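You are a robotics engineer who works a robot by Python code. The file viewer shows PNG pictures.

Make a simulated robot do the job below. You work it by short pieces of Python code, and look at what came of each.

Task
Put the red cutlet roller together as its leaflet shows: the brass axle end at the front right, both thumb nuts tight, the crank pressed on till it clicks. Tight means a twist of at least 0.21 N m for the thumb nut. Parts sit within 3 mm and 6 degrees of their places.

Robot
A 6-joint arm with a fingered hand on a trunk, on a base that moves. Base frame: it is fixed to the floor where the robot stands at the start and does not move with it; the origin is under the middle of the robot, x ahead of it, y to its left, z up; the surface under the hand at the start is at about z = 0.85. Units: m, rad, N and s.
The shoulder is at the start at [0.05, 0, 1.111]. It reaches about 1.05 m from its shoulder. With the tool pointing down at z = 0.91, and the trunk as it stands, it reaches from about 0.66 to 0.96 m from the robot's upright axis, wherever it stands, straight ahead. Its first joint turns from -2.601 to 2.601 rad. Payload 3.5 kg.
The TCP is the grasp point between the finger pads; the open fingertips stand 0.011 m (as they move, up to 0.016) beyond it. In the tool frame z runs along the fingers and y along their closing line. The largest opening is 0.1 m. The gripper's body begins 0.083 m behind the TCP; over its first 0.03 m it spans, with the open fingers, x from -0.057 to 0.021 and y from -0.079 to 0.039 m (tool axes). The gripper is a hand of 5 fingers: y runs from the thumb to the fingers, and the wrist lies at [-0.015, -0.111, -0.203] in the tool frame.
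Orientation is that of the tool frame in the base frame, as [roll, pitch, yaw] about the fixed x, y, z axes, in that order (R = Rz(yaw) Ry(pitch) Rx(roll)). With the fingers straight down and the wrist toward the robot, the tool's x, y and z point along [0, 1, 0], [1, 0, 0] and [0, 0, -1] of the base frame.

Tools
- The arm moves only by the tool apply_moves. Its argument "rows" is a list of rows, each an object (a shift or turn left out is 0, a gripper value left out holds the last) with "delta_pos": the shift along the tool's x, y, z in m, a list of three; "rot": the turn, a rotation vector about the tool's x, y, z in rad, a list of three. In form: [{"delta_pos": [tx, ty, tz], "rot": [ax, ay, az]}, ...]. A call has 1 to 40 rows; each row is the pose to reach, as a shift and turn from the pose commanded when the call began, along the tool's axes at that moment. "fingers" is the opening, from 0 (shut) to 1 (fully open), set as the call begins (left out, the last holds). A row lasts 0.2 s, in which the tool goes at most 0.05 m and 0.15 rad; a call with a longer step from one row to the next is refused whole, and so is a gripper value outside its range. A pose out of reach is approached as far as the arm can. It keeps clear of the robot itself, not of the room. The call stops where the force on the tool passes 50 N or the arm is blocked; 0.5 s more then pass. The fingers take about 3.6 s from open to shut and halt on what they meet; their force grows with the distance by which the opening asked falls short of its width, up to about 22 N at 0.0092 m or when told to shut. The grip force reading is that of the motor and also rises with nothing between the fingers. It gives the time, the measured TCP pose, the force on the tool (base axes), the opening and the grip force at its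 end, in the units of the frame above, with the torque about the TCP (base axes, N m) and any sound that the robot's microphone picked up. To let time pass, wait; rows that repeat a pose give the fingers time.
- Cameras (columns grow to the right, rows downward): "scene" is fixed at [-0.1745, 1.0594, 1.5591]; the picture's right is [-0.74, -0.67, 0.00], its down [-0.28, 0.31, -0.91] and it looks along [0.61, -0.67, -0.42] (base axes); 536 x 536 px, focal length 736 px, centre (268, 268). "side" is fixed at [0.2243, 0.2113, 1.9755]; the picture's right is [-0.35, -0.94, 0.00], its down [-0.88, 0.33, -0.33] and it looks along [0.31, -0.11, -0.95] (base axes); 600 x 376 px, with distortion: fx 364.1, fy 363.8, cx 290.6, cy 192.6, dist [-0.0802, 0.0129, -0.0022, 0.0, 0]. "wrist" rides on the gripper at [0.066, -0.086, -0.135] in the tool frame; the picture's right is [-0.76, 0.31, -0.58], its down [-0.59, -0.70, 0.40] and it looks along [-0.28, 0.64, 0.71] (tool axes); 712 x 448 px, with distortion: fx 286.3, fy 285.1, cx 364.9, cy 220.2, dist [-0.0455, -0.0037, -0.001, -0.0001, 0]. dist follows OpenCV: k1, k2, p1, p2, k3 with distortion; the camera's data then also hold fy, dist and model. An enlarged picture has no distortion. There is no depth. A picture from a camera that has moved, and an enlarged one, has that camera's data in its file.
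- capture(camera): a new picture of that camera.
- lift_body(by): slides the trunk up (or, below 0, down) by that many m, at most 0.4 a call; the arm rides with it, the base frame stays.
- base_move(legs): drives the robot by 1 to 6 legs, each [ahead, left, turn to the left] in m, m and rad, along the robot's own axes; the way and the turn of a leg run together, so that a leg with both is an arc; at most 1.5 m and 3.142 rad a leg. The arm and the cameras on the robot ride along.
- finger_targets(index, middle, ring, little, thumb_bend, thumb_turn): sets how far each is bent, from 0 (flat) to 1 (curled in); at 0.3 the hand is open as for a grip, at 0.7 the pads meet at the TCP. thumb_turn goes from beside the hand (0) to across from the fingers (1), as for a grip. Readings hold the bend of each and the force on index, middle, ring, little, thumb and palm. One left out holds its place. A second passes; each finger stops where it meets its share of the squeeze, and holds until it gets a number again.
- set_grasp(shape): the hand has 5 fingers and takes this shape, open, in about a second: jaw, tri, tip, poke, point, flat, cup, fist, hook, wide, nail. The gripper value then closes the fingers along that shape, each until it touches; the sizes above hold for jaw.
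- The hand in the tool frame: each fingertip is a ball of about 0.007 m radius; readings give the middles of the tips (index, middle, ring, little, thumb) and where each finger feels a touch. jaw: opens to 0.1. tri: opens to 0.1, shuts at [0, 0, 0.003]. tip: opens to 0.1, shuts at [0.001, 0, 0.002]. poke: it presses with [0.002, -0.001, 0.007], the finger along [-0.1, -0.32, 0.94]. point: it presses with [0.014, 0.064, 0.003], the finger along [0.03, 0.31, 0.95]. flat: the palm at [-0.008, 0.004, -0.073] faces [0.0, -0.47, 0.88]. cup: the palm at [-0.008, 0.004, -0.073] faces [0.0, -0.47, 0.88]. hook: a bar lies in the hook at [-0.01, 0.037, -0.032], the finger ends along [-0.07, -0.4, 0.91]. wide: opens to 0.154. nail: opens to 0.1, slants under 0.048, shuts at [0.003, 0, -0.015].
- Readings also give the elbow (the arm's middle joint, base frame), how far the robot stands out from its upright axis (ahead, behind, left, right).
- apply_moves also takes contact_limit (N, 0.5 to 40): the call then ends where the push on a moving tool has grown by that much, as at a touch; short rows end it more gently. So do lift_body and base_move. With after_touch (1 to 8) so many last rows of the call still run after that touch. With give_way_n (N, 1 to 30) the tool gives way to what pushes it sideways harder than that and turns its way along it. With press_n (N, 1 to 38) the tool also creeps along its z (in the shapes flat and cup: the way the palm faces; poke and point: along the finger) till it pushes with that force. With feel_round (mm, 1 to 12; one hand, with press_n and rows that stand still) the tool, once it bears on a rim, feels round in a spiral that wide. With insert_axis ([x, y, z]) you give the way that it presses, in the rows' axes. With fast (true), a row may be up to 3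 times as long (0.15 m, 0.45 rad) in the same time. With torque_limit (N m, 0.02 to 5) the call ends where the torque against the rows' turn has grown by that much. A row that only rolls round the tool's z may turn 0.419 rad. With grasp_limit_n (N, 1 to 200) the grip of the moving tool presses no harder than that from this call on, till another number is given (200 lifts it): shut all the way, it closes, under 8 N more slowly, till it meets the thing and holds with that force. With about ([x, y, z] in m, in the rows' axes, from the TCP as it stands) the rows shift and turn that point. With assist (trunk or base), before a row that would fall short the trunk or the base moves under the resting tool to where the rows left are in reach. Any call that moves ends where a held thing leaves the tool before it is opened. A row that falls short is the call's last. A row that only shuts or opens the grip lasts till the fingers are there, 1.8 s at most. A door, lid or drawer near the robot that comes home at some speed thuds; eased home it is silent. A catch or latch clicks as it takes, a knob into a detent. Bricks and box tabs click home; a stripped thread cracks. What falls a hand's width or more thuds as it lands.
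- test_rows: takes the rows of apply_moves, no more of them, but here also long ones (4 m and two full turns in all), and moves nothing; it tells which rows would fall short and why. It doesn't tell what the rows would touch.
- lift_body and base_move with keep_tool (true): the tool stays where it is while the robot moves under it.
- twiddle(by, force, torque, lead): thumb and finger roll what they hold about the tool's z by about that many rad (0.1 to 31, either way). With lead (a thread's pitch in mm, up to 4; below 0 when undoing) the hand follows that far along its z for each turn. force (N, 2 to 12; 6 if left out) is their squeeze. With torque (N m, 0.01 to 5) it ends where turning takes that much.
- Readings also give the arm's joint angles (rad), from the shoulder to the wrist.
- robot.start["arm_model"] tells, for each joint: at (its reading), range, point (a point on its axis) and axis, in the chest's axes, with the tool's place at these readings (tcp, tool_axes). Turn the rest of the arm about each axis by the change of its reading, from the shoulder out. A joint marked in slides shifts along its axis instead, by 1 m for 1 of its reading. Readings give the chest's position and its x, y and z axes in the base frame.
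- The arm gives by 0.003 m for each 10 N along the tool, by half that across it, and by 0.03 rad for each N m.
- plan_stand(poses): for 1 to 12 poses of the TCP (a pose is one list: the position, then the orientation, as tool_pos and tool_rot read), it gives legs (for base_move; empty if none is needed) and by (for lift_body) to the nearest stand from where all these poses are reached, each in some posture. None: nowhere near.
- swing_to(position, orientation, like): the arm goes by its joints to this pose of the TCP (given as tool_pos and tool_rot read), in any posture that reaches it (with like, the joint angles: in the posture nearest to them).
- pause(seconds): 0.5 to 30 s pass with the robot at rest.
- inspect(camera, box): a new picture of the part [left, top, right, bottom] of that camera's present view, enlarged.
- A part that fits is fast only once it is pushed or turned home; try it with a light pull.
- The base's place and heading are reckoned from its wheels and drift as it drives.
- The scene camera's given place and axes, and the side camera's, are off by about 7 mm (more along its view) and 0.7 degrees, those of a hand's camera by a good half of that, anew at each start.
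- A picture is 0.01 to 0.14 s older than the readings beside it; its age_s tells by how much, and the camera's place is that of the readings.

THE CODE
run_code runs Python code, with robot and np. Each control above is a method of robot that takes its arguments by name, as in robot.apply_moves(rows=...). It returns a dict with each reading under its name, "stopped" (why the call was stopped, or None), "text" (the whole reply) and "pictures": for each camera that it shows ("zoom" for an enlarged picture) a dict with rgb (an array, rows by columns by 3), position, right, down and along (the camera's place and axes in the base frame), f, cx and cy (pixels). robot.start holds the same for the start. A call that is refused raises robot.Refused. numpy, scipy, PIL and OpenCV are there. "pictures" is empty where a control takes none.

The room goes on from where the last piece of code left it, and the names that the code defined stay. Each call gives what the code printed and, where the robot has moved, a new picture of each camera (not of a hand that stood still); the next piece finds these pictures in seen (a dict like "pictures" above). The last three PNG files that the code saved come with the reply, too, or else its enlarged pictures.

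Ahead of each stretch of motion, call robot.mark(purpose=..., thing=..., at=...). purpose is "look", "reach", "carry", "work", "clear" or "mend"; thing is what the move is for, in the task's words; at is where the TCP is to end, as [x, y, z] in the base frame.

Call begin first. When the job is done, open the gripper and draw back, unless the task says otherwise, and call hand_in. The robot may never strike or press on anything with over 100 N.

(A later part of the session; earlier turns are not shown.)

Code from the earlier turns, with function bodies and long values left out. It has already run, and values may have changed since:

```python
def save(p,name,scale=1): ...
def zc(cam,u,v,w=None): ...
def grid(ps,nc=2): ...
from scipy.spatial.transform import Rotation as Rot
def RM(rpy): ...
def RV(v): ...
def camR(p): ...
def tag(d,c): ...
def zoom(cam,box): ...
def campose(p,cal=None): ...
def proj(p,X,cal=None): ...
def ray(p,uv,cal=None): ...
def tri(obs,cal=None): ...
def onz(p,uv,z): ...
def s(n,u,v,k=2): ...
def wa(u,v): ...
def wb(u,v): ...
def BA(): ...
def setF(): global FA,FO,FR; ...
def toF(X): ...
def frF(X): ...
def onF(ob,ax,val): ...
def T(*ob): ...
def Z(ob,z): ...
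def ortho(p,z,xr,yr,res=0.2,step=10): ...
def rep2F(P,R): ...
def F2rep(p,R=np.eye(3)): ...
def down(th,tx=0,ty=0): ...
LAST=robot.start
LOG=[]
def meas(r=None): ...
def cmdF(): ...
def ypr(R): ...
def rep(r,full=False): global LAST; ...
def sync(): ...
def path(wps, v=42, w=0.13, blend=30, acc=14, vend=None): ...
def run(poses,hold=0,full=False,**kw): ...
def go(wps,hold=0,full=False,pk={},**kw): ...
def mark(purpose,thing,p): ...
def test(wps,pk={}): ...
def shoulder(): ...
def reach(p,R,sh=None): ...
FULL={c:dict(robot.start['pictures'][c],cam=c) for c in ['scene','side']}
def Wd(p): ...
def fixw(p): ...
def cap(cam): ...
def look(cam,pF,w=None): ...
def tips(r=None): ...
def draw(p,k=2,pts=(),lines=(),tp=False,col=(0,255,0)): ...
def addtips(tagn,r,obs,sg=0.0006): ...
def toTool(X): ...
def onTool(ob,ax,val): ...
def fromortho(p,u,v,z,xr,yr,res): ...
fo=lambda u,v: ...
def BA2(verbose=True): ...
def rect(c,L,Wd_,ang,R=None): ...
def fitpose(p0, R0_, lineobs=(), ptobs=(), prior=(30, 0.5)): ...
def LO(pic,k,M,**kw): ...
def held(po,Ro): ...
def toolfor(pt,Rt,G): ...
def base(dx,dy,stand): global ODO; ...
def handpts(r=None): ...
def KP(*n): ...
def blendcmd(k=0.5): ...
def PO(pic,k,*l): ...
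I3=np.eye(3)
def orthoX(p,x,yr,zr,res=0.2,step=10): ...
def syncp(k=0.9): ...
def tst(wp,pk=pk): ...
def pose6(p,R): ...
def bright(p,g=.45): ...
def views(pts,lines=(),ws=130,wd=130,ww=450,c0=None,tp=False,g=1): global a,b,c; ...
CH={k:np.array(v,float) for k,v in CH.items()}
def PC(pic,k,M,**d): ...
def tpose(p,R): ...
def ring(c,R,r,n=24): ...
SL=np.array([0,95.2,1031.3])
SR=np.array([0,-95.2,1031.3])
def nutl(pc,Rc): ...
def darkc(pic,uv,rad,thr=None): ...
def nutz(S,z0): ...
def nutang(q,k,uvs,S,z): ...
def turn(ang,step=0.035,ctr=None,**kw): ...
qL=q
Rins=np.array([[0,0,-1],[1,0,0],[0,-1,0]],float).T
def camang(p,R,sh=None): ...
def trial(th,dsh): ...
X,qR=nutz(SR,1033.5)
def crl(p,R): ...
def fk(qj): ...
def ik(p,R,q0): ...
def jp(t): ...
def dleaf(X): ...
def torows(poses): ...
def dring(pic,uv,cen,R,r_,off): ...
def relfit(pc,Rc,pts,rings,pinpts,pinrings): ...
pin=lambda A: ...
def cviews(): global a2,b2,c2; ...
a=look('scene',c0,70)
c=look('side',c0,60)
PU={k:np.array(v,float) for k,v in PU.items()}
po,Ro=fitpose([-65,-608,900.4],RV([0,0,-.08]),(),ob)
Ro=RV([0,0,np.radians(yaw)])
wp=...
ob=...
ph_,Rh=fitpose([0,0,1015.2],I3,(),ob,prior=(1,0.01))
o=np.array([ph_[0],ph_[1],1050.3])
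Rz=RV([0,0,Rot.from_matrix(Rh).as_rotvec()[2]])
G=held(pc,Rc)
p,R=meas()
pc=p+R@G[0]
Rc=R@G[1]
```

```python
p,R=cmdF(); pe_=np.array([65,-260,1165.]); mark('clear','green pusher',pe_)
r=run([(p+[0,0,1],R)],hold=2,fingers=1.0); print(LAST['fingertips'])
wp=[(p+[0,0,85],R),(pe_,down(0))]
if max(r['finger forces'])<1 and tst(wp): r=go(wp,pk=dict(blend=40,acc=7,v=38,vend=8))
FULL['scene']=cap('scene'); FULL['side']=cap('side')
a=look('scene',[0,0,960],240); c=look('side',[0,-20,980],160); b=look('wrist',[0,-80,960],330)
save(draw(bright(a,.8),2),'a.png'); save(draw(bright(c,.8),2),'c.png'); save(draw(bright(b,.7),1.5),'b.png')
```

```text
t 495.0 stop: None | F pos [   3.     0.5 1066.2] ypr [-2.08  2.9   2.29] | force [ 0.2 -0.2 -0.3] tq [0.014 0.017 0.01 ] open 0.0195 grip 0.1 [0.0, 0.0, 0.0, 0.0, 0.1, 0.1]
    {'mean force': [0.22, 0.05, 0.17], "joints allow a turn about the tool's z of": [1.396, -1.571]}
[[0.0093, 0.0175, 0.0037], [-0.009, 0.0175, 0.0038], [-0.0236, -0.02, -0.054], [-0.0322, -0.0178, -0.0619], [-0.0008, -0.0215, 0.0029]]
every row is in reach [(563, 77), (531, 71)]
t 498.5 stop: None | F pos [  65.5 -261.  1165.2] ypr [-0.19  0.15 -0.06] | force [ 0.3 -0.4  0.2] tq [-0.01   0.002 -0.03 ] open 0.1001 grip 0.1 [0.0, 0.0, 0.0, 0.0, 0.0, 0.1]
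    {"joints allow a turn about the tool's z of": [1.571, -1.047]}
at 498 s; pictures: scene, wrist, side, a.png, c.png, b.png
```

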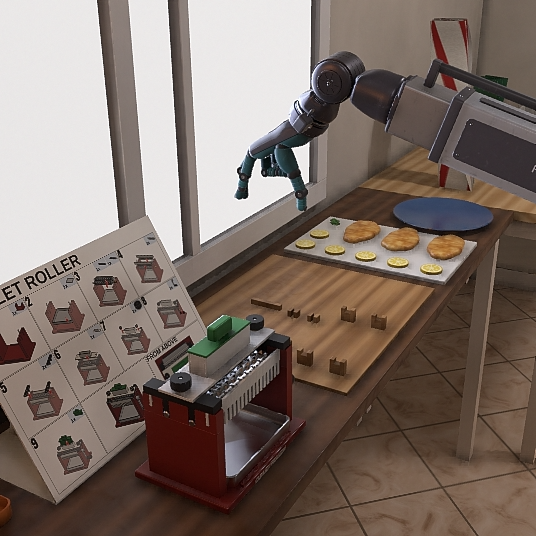

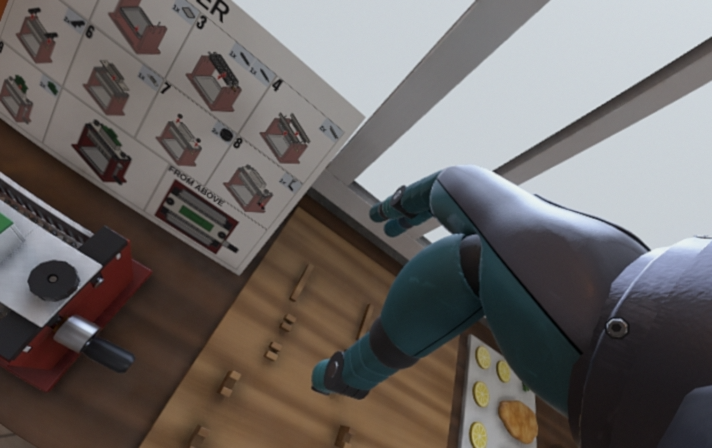

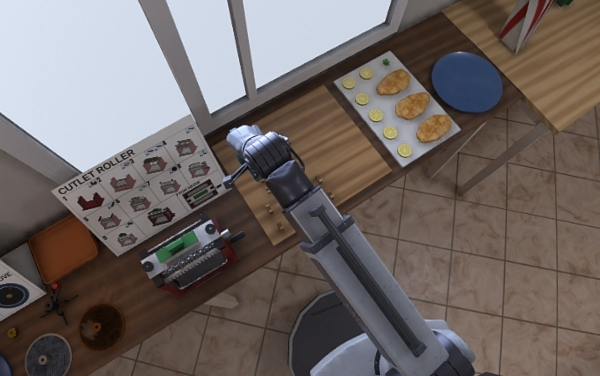

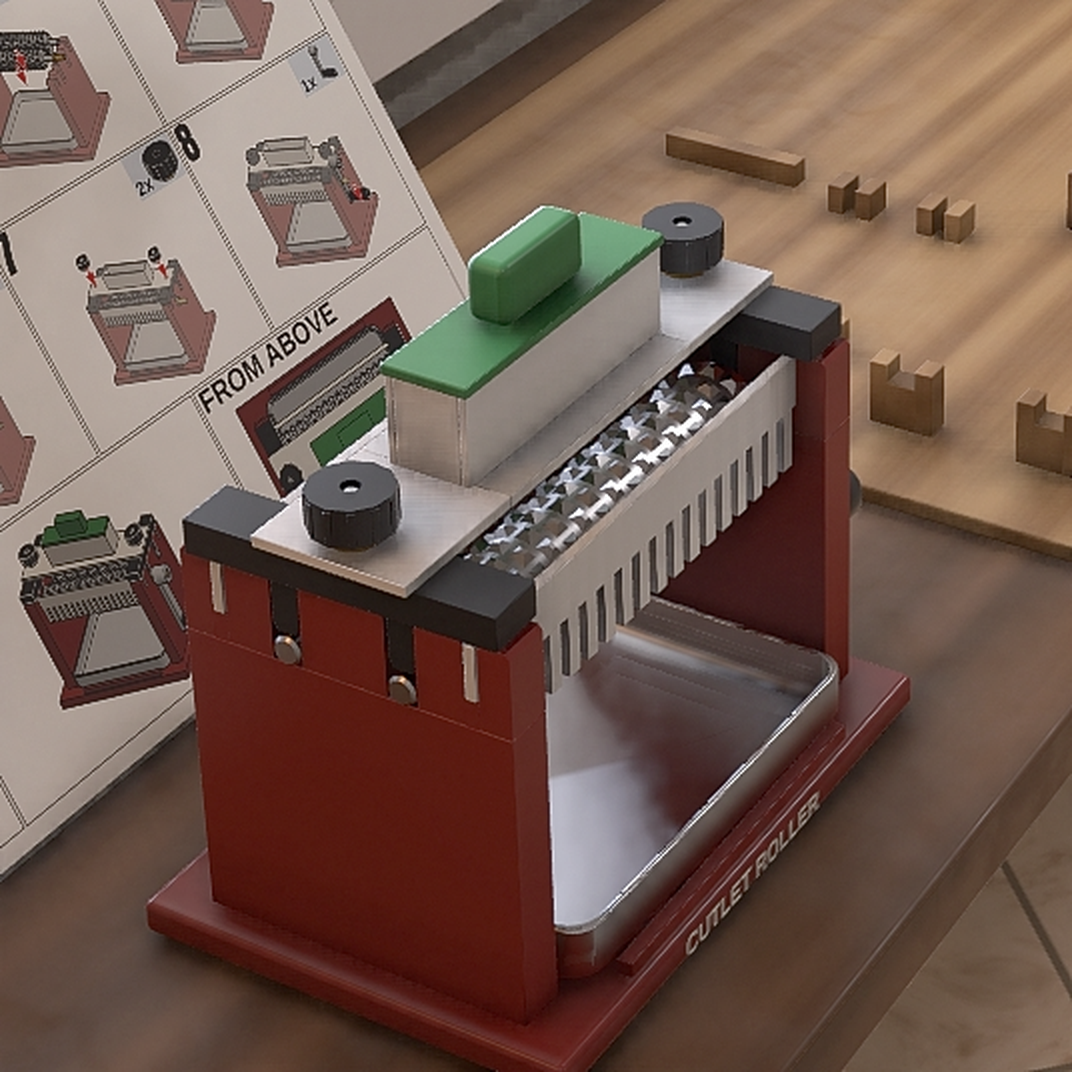

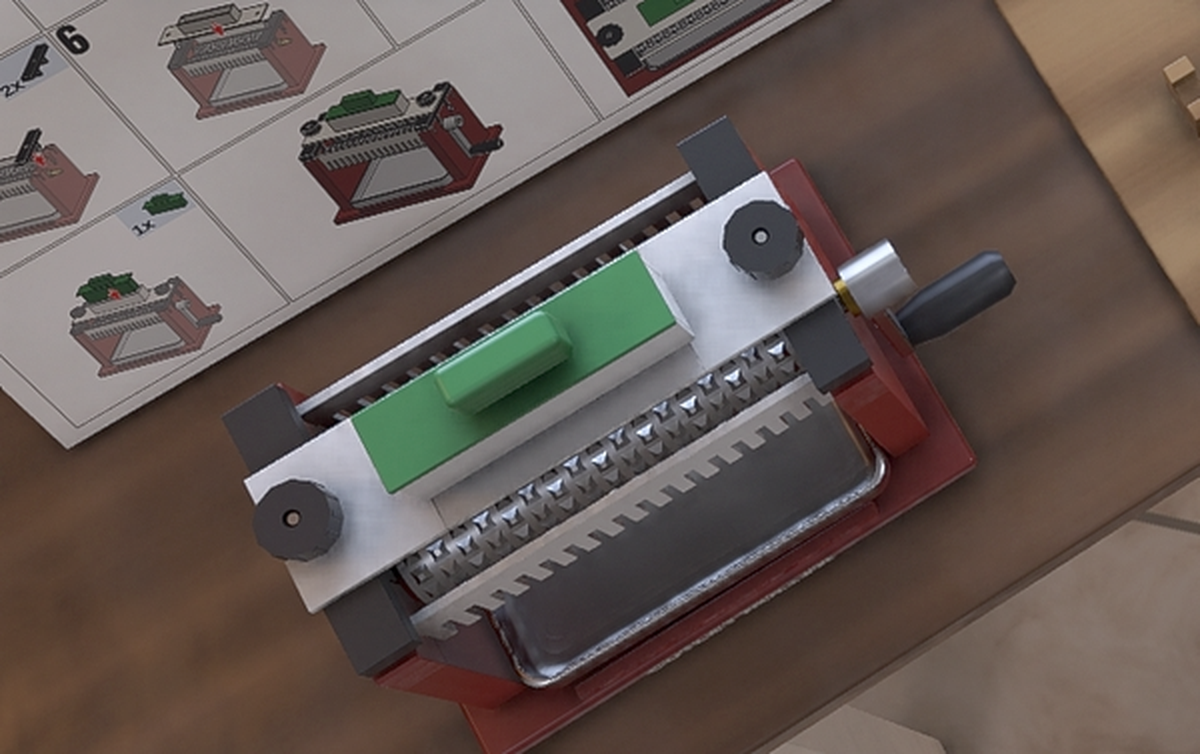

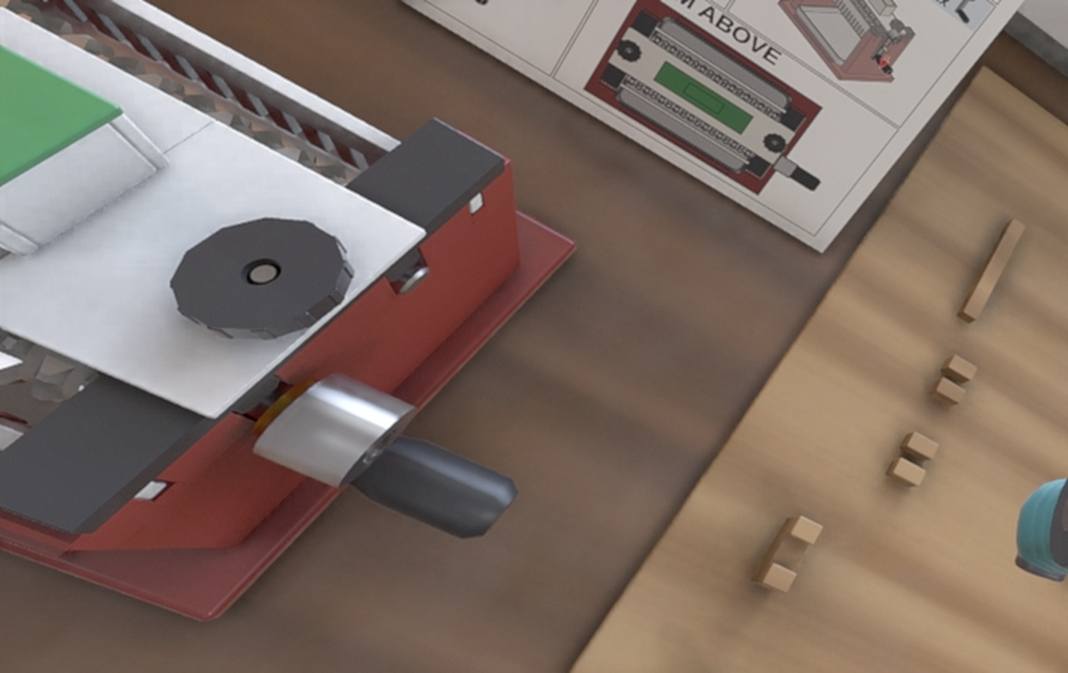

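```python
print([(l['time_s'],l['heard']) for l in LOG if 'heard' in l], max(np.linalg.norm(l['force']) for l in LOG))
X,q=nutz(SL,1033); X,q2=nutz(SR,1033.5)
save(np.vstack([np.hstack([draw(bright(qL,.7),1),draw(bright(q,.7),1)]),np.hstack([draw(bright(qR,.7),1),draw(bright(q2,.7),1)])]),'a.png')
c=look('side',[-15,-110,970],80); save(draw(bright(c,.7),2,[o+PU[k] for k in ('br','fr')],crl(np.array([-21,-132.2,973.8]),Rins)),'c.png')
s0=robot.start['pictures']
save(np.vstack([np.hstack([s0['side']['rgb'],FULL['side']['rgb']]),np.pad(np.hstack([s0['scene']['rgb'],FULL['scene']['rgb']]),((0,0),(0,128),(0,0)))]),'b.png')
```

```text
[(471.2, 'snap')] 8.866791979064356
nut top [  -0.19   95.2  1033.74]
nut top [  -0.02  -95.2  1033.32]
at 498 s; pictures: a.png, c.png, b.png
```

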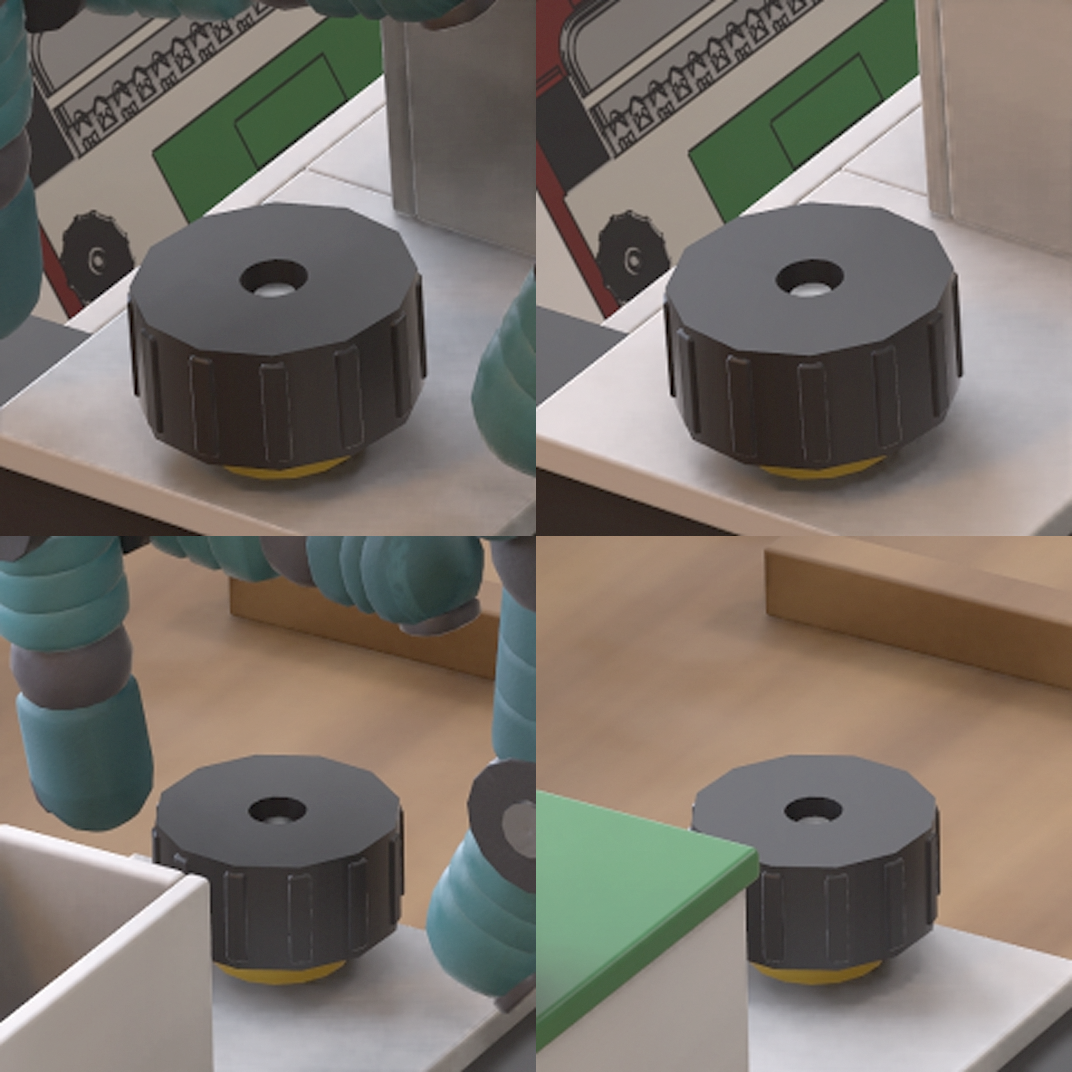

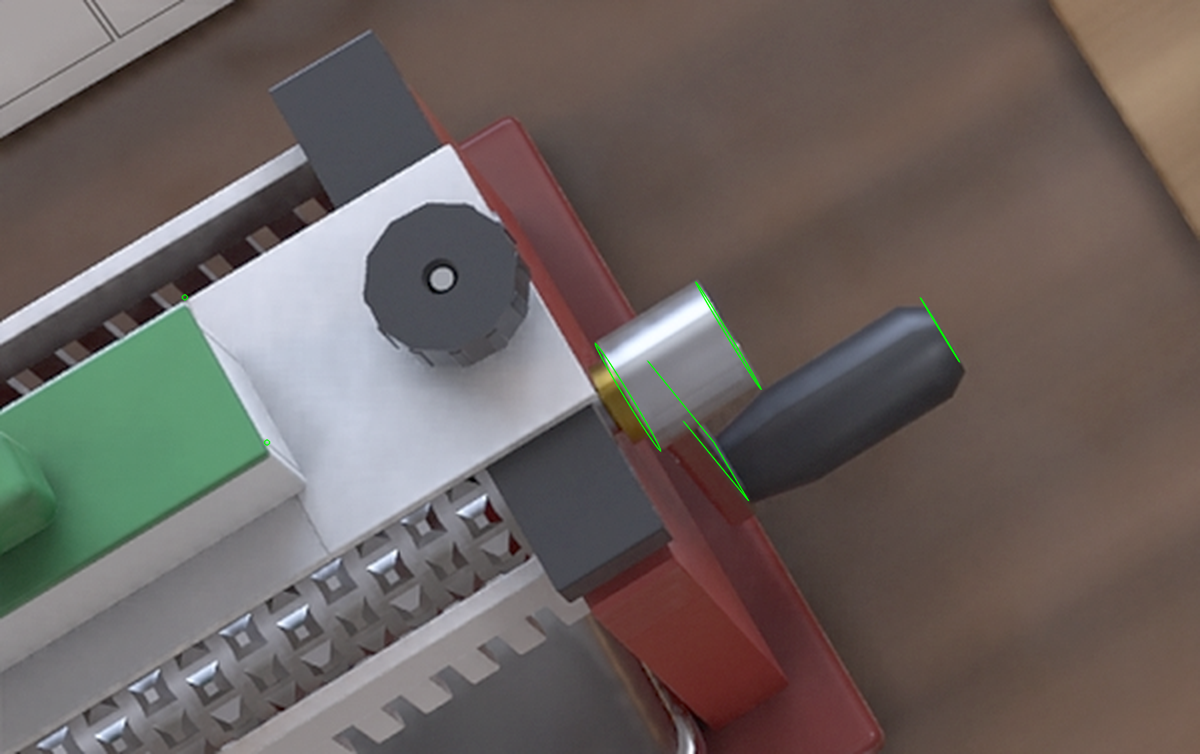

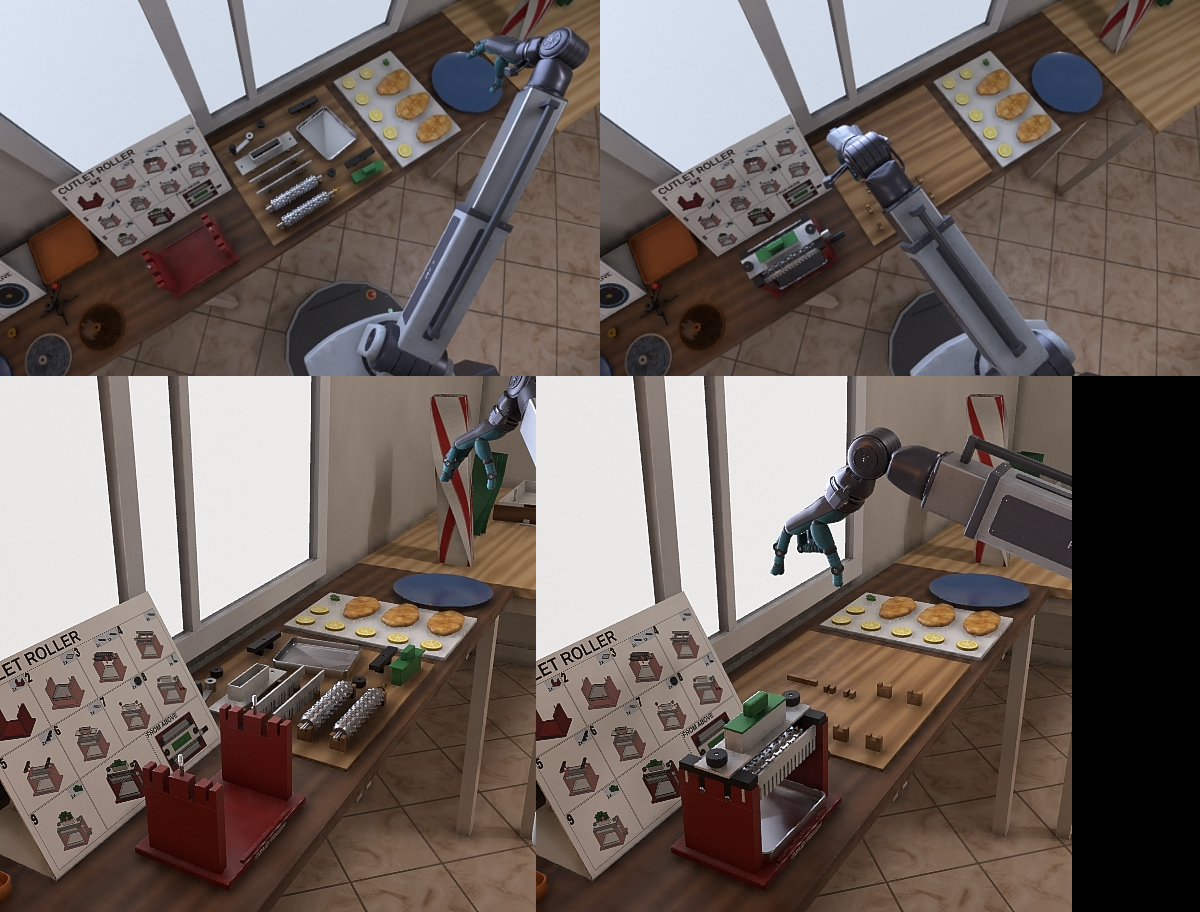

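Request:
hand_in()

```text
Handed in.
```

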